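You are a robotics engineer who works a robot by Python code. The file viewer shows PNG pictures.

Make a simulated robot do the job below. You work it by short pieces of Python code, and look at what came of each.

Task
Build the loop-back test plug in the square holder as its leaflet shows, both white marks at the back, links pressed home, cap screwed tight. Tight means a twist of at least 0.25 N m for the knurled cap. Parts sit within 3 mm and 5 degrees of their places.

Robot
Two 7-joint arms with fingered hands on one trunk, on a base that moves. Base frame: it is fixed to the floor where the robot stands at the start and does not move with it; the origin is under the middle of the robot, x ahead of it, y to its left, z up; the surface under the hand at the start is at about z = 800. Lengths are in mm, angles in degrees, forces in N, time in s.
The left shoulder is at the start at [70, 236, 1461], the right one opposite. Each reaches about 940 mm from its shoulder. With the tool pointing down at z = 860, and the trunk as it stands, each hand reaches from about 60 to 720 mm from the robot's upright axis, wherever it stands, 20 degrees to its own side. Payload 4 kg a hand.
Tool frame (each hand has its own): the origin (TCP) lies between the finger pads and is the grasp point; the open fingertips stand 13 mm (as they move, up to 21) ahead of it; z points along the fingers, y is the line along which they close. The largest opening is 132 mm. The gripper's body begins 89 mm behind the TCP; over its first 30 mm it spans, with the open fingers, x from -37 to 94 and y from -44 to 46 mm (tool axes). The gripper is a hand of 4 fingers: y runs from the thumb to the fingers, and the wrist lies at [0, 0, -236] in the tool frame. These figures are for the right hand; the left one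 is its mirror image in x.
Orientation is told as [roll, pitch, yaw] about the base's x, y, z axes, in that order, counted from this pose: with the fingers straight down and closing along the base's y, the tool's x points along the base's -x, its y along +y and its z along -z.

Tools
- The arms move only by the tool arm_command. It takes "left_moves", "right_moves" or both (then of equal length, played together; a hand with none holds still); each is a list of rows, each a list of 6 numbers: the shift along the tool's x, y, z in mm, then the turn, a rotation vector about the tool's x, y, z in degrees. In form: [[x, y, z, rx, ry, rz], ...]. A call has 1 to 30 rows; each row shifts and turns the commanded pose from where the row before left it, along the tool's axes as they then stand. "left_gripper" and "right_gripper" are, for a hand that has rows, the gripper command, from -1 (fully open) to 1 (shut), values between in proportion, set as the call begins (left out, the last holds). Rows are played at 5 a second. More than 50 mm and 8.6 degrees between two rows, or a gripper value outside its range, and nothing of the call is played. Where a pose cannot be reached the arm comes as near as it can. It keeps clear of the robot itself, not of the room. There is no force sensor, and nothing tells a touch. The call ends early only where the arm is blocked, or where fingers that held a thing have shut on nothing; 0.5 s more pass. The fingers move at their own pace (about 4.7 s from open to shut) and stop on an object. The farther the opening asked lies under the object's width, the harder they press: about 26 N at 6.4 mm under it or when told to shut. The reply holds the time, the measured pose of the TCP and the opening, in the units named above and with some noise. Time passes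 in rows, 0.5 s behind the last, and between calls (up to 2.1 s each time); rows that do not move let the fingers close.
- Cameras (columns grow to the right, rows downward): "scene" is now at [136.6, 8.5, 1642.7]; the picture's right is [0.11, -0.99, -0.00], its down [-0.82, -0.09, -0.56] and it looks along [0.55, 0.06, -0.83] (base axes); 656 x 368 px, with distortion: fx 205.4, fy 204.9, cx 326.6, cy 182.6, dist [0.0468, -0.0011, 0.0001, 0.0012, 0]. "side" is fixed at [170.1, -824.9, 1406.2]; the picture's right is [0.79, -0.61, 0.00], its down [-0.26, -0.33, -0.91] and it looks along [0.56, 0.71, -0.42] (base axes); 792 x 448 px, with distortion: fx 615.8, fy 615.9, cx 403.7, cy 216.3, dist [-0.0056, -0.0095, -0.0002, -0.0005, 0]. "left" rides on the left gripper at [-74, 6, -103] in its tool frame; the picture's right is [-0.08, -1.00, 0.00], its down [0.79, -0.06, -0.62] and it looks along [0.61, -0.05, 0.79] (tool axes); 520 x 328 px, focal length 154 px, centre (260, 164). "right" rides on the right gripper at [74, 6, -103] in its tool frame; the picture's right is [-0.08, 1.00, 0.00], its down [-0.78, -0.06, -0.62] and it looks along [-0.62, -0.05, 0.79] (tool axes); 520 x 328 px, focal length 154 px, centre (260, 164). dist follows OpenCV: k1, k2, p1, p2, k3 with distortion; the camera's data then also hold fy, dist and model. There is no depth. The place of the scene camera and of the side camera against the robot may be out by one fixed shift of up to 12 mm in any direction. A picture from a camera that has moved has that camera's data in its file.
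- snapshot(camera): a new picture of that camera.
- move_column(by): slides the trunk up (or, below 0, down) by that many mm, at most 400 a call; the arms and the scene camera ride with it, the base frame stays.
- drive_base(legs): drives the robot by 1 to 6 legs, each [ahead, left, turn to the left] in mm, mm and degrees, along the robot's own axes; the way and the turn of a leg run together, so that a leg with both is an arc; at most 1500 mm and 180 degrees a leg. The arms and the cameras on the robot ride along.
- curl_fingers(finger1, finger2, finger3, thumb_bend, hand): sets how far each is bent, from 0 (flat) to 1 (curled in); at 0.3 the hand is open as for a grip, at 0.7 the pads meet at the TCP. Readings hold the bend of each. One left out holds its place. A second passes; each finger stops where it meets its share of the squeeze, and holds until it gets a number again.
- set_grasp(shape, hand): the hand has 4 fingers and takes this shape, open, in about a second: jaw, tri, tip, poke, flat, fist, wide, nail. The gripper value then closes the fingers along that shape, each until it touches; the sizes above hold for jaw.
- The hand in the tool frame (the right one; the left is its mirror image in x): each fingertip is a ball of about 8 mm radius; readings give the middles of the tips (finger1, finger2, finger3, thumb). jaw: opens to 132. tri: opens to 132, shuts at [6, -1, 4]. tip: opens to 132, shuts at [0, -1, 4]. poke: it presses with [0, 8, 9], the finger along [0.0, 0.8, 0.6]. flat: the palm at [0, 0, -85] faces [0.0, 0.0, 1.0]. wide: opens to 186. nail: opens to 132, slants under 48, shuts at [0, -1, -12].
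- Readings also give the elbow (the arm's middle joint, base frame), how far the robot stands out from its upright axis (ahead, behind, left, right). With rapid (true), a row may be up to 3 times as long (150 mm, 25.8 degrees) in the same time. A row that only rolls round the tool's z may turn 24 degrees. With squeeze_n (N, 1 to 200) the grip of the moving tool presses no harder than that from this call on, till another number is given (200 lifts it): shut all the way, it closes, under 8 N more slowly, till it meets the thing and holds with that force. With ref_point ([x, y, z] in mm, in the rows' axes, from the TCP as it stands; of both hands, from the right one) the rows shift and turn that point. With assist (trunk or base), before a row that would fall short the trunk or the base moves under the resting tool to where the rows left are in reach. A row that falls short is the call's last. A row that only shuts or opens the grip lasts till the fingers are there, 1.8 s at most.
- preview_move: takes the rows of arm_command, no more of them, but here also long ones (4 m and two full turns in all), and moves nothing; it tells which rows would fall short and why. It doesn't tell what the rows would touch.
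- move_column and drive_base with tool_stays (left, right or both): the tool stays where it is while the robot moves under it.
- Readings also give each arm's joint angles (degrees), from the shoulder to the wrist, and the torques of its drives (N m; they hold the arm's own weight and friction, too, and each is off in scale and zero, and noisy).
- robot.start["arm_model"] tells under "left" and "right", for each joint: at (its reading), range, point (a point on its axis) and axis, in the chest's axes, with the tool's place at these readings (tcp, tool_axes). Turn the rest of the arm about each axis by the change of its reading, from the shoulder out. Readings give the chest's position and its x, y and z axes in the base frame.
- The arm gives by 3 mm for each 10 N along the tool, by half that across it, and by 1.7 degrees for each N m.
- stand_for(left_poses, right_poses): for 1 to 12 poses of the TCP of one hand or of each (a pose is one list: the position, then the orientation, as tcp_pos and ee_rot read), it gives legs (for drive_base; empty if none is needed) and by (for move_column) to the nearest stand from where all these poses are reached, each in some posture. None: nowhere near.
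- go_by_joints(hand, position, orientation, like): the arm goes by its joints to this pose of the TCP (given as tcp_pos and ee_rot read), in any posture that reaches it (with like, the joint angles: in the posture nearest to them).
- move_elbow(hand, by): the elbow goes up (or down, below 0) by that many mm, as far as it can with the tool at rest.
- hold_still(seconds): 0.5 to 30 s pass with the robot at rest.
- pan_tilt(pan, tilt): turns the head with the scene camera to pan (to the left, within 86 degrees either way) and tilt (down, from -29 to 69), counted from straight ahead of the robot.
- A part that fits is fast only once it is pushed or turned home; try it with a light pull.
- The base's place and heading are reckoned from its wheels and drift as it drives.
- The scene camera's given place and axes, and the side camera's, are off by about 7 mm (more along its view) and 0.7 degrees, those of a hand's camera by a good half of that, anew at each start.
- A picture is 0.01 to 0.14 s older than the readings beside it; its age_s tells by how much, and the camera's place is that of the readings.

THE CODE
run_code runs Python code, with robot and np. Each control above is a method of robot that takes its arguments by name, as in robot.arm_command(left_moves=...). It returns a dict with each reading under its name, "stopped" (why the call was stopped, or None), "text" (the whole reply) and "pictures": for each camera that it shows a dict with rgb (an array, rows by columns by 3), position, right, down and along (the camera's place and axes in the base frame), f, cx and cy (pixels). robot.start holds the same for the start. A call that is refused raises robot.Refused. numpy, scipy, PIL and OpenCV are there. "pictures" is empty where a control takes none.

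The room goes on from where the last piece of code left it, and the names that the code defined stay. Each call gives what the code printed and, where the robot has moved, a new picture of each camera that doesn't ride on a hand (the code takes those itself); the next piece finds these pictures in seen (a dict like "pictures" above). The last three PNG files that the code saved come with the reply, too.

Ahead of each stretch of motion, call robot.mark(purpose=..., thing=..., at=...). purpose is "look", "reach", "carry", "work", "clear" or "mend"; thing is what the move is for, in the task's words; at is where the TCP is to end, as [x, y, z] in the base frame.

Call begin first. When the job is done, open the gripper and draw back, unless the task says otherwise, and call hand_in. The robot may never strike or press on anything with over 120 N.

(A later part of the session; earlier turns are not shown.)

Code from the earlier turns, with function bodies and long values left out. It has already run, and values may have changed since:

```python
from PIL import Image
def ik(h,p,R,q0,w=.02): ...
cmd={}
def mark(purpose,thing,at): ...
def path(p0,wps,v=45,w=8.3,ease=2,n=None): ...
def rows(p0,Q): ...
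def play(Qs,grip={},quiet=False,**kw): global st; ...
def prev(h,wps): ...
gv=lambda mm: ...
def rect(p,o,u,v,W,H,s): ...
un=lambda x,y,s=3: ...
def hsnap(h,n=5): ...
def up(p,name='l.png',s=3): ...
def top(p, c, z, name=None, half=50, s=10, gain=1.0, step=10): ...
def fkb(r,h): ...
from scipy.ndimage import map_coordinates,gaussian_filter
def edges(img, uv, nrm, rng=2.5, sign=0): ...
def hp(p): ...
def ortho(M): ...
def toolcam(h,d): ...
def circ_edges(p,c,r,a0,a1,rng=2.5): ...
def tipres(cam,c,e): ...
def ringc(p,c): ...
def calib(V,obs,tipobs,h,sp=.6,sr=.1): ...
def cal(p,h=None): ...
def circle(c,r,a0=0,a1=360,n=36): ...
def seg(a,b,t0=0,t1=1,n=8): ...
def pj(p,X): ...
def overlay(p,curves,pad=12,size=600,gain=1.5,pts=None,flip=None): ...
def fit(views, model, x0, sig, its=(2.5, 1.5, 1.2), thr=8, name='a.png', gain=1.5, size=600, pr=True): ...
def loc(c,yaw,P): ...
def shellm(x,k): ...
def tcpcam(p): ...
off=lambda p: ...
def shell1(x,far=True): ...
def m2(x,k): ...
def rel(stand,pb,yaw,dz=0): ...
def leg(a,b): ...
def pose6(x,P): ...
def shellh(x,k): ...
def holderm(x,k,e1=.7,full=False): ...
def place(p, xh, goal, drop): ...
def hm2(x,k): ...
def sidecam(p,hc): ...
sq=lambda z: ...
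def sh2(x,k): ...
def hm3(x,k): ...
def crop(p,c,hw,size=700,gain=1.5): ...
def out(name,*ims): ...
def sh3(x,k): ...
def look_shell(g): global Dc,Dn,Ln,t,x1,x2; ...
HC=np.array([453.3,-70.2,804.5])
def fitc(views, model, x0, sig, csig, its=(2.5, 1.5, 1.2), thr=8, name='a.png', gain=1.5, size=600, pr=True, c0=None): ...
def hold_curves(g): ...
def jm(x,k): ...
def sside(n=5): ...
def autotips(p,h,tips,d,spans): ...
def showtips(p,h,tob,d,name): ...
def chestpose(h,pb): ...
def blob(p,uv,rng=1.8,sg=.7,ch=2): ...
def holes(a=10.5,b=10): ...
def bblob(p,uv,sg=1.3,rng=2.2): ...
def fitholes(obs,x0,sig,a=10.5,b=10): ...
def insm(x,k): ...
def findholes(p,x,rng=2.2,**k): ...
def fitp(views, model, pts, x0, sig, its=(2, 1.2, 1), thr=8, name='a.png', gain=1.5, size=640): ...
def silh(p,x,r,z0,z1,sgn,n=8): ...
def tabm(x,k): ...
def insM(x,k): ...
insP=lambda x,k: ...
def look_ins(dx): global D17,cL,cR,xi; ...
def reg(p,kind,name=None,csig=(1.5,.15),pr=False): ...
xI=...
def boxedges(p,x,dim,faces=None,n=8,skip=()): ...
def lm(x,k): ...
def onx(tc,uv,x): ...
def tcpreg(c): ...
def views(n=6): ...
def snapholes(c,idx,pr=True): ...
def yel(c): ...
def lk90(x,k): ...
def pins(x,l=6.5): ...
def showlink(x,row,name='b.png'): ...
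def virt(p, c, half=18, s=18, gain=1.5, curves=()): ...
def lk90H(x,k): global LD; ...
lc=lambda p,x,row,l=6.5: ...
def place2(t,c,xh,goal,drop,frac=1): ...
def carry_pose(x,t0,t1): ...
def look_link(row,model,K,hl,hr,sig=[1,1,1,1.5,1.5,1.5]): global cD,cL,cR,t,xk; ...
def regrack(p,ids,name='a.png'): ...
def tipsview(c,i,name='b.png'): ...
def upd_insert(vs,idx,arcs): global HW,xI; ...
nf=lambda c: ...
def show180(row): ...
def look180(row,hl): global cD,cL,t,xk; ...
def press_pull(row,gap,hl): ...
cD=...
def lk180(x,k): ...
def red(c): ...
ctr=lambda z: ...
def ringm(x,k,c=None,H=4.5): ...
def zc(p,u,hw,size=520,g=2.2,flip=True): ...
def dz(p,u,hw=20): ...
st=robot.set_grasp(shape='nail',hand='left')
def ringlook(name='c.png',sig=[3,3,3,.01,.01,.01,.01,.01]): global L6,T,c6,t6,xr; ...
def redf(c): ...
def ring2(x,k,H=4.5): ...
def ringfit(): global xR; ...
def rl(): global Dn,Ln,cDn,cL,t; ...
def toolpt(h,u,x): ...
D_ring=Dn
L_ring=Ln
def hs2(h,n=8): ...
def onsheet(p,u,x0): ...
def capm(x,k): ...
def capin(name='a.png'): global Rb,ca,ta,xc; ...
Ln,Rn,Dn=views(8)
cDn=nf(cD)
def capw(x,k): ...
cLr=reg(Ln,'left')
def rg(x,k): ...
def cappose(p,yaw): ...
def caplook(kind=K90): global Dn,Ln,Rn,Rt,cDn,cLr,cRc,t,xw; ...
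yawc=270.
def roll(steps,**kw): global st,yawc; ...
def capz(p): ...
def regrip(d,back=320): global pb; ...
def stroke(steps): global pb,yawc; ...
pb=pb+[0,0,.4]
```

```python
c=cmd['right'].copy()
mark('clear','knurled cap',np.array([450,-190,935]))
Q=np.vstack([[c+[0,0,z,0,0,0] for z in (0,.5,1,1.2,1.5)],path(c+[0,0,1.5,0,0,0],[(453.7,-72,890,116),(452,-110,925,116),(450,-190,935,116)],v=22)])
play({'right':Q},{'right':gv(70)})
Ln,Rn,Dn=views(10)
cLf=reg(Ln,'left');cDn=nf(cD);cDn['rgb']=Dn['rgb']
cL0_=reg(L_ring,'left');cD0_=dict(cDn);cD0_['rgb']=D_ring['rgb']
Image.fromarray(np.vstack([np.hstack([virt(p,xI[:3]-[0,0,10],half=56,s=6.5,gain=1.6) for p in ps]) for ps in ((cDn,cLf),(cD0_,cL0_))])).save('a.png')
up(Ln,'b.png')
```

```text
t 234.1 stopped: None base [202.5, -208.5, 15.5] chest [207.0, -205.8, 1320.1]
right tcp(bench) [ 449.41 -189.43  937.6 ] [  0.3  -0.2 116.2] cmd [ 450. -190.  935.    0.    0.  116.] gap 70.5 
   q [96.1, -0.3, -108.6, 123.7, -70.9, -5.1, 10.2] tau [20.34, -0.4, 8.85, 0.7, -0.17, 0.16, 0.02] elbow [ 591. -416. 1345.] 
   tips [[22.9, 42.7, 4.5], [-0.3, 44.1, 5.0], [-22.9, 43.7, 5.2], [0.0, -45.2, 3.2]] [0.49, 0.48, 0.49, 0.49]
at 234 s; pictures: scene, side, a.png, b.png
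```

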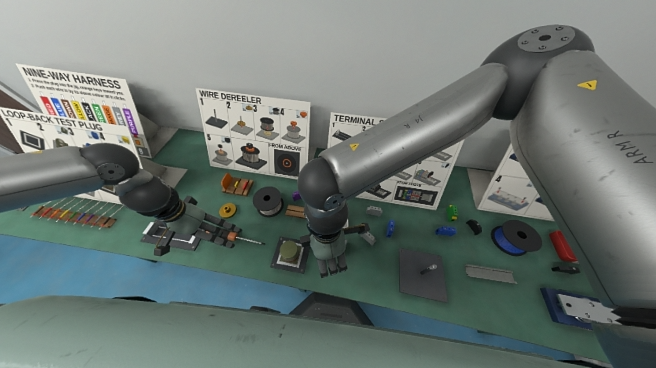

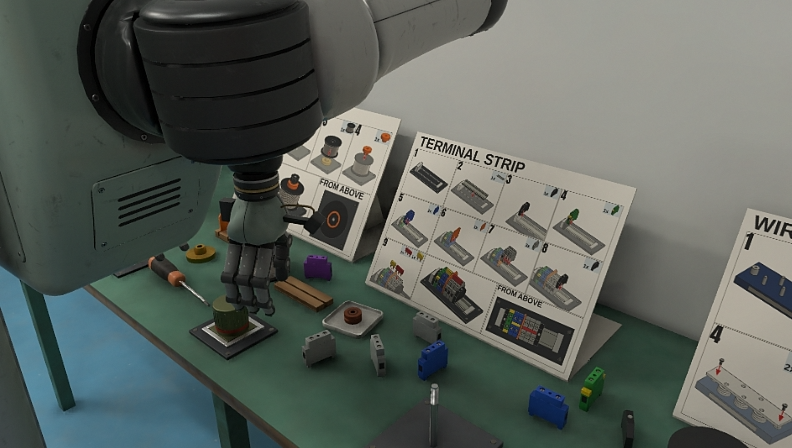

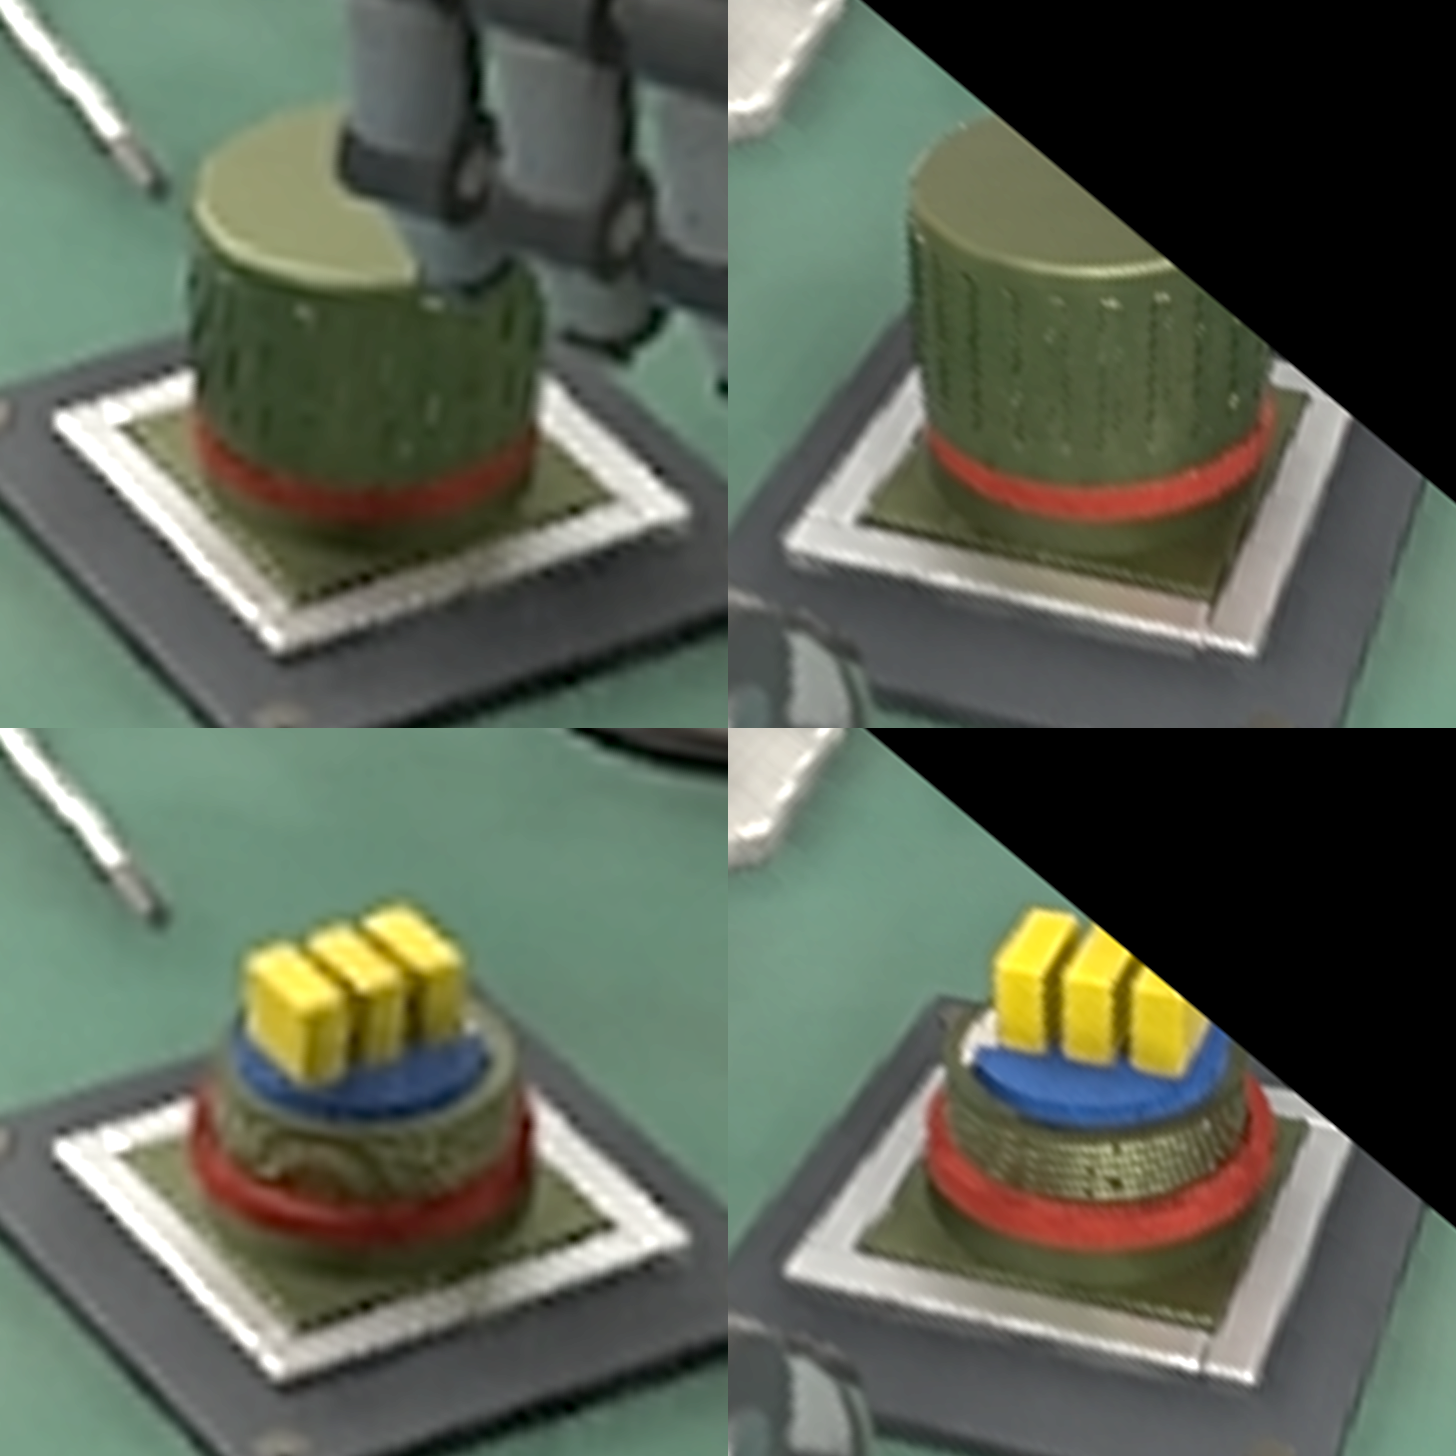

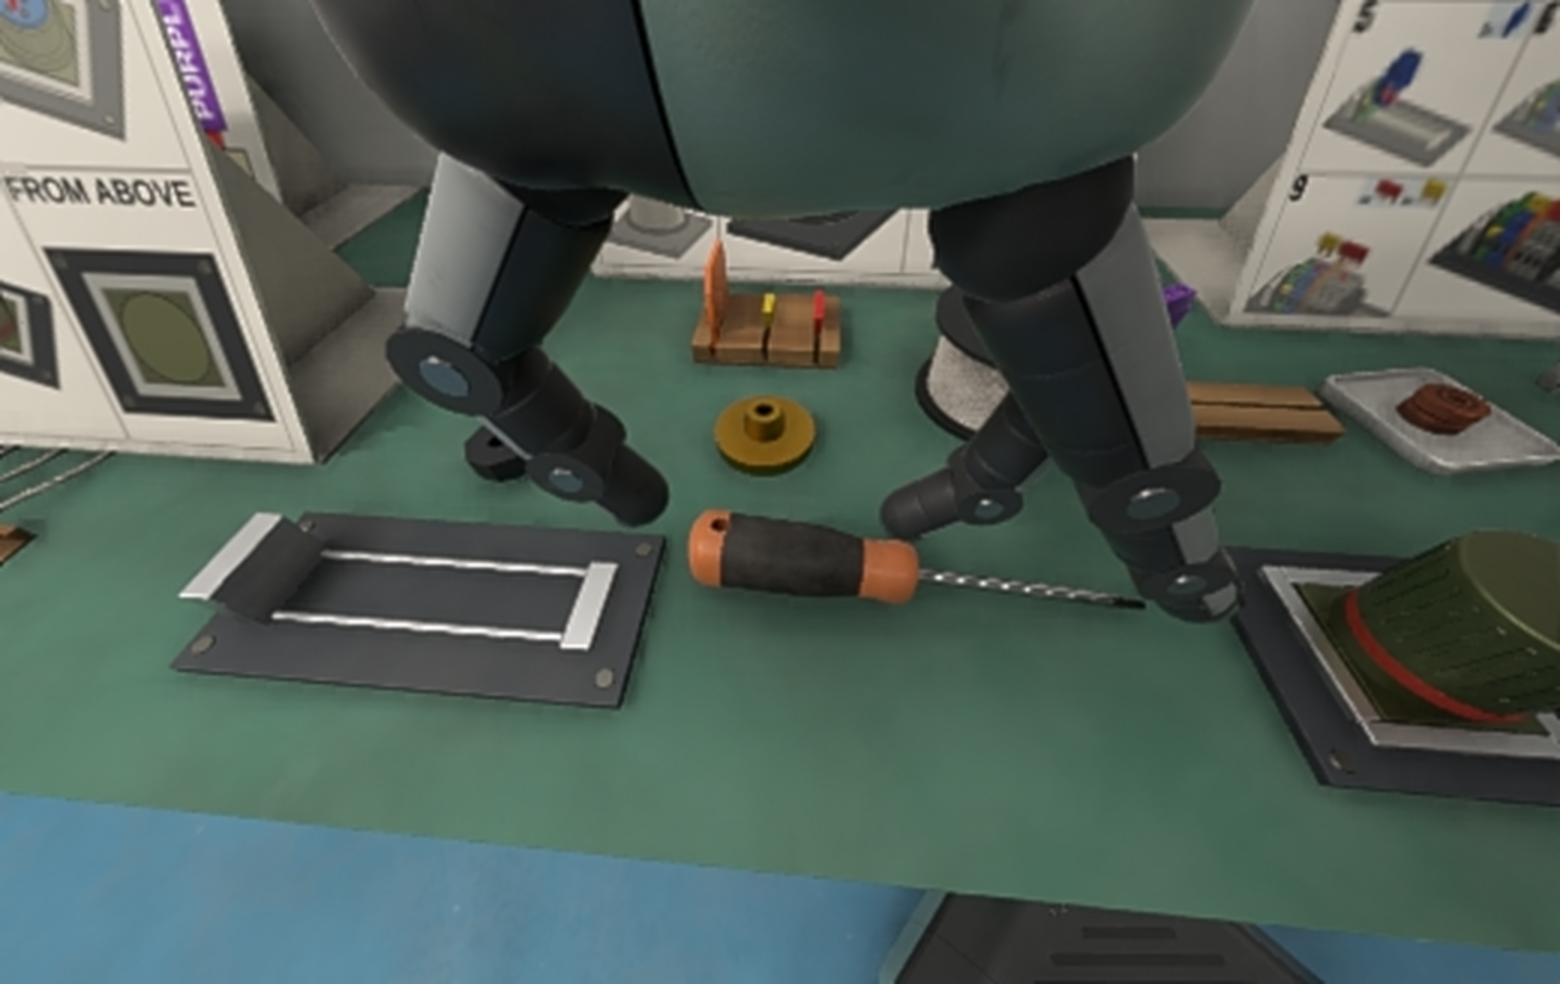

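```python
cRf=reg(Rn,'right')
def fin(x,k):
    P=lambda r,z,a0,a1,n:pose6(np.r_[x[:5],0],circle((0,0,z),r,a0,a1,n))
    return [[P(26.7,x[5],0,355,40),P(27.2,-4.5,220,340,20)],[P(26.7,x[5],100,250,24),P(27.2,-4.5,170,310,20),P(27.2,0,170,310,20)],[P(26.7,x[5],10,110,16),P(27.2,-4.5,40,165,20),P(27.2,0,40,165,20)]][k]
xf=fit([cRf,cDn,cLf],fin,[453,-70.3,823,0,0,36],[3,3,3,4,4,2],its=(2,1.5,1),thr=4,name='a.png',size=520,gain=1.8)
print('holder centre',HC)
up(Rn,'b.png')
```

```text
fit [453.03 -71.95 822.88  -1.35  -0.25  36.51] rms px 0.38
holder centre [453.3 -70.2 804.5]
at 234 s; pictures: a.png, b.png
```

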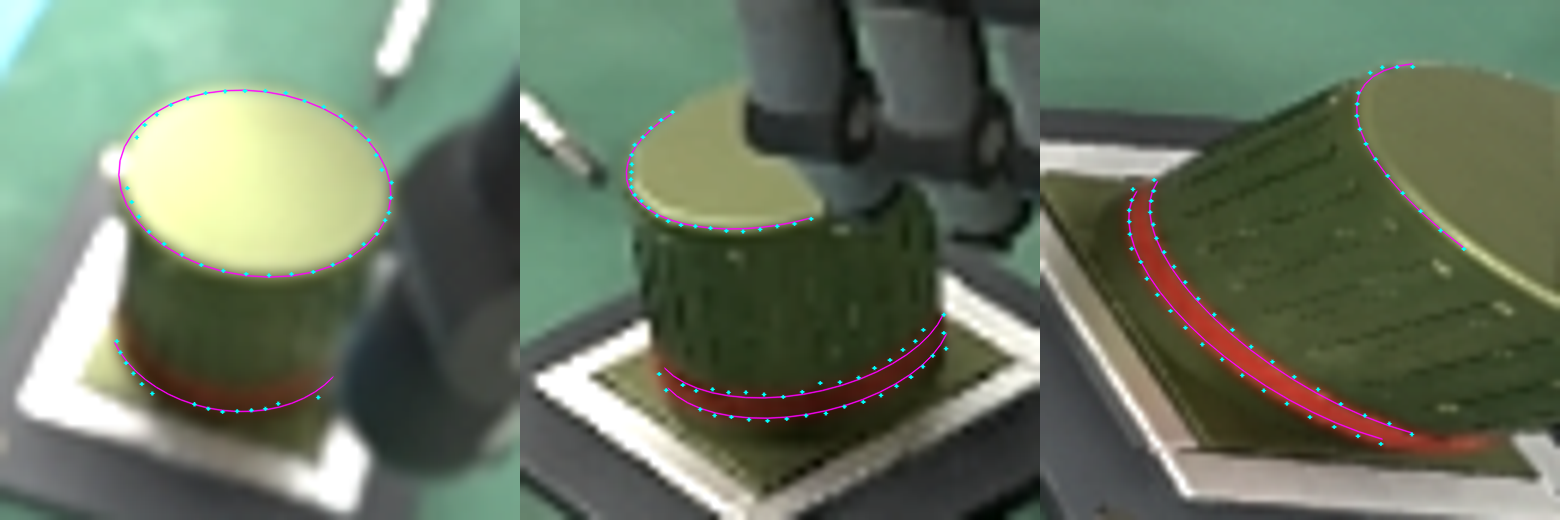

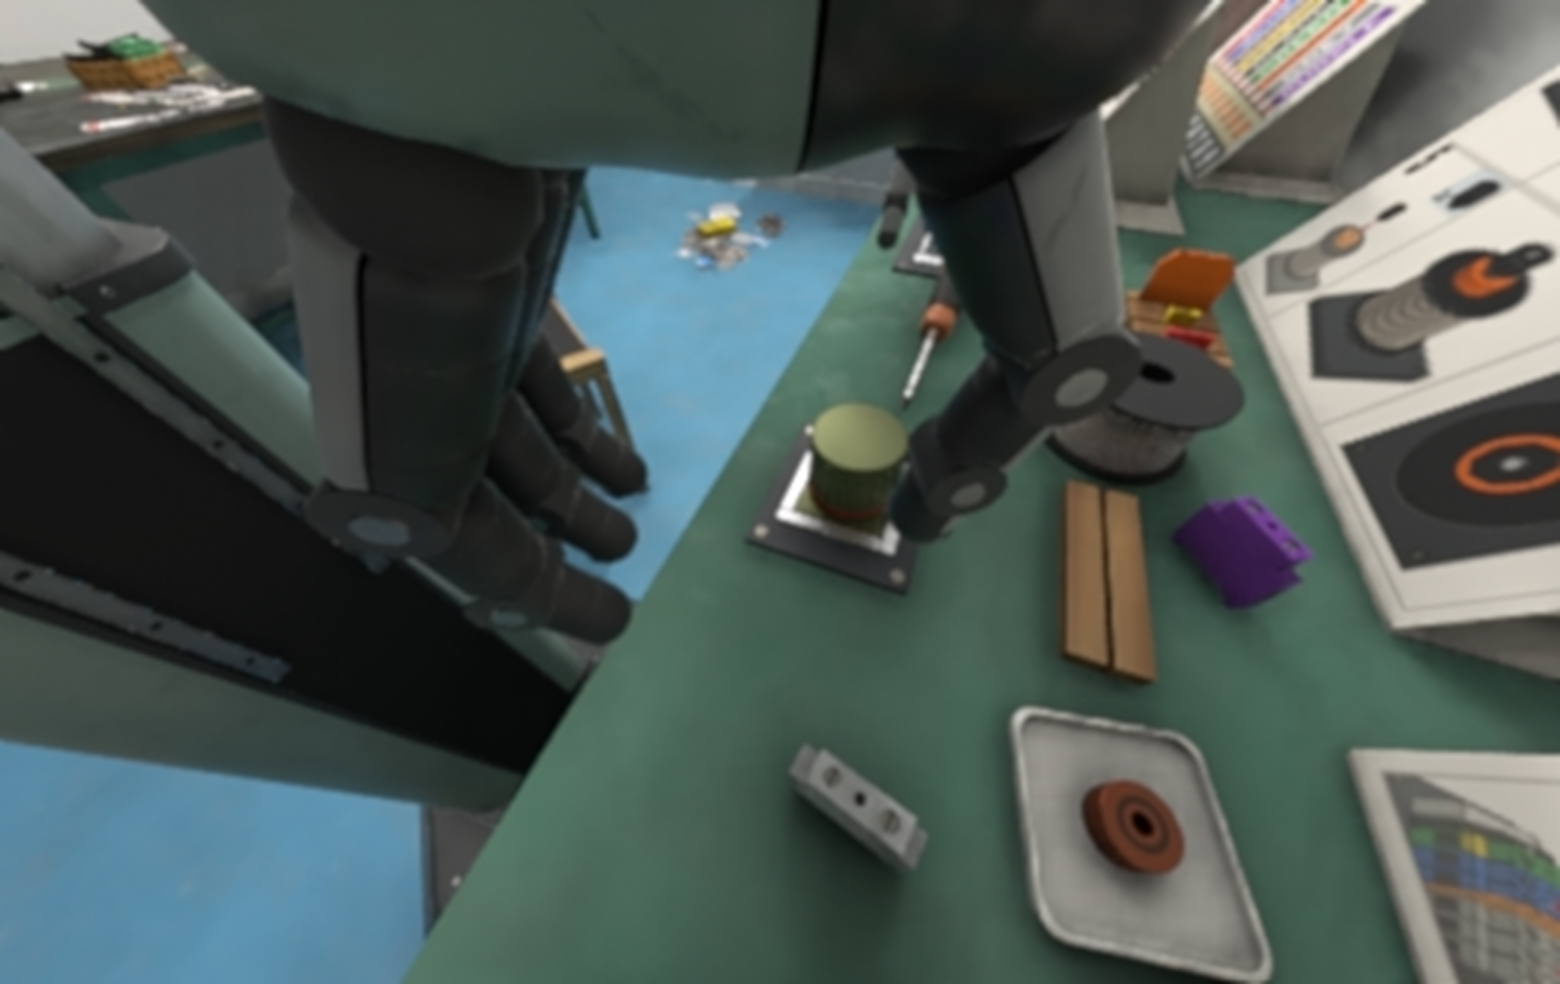

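Request:
hand_in()

```text
Handed in.
```

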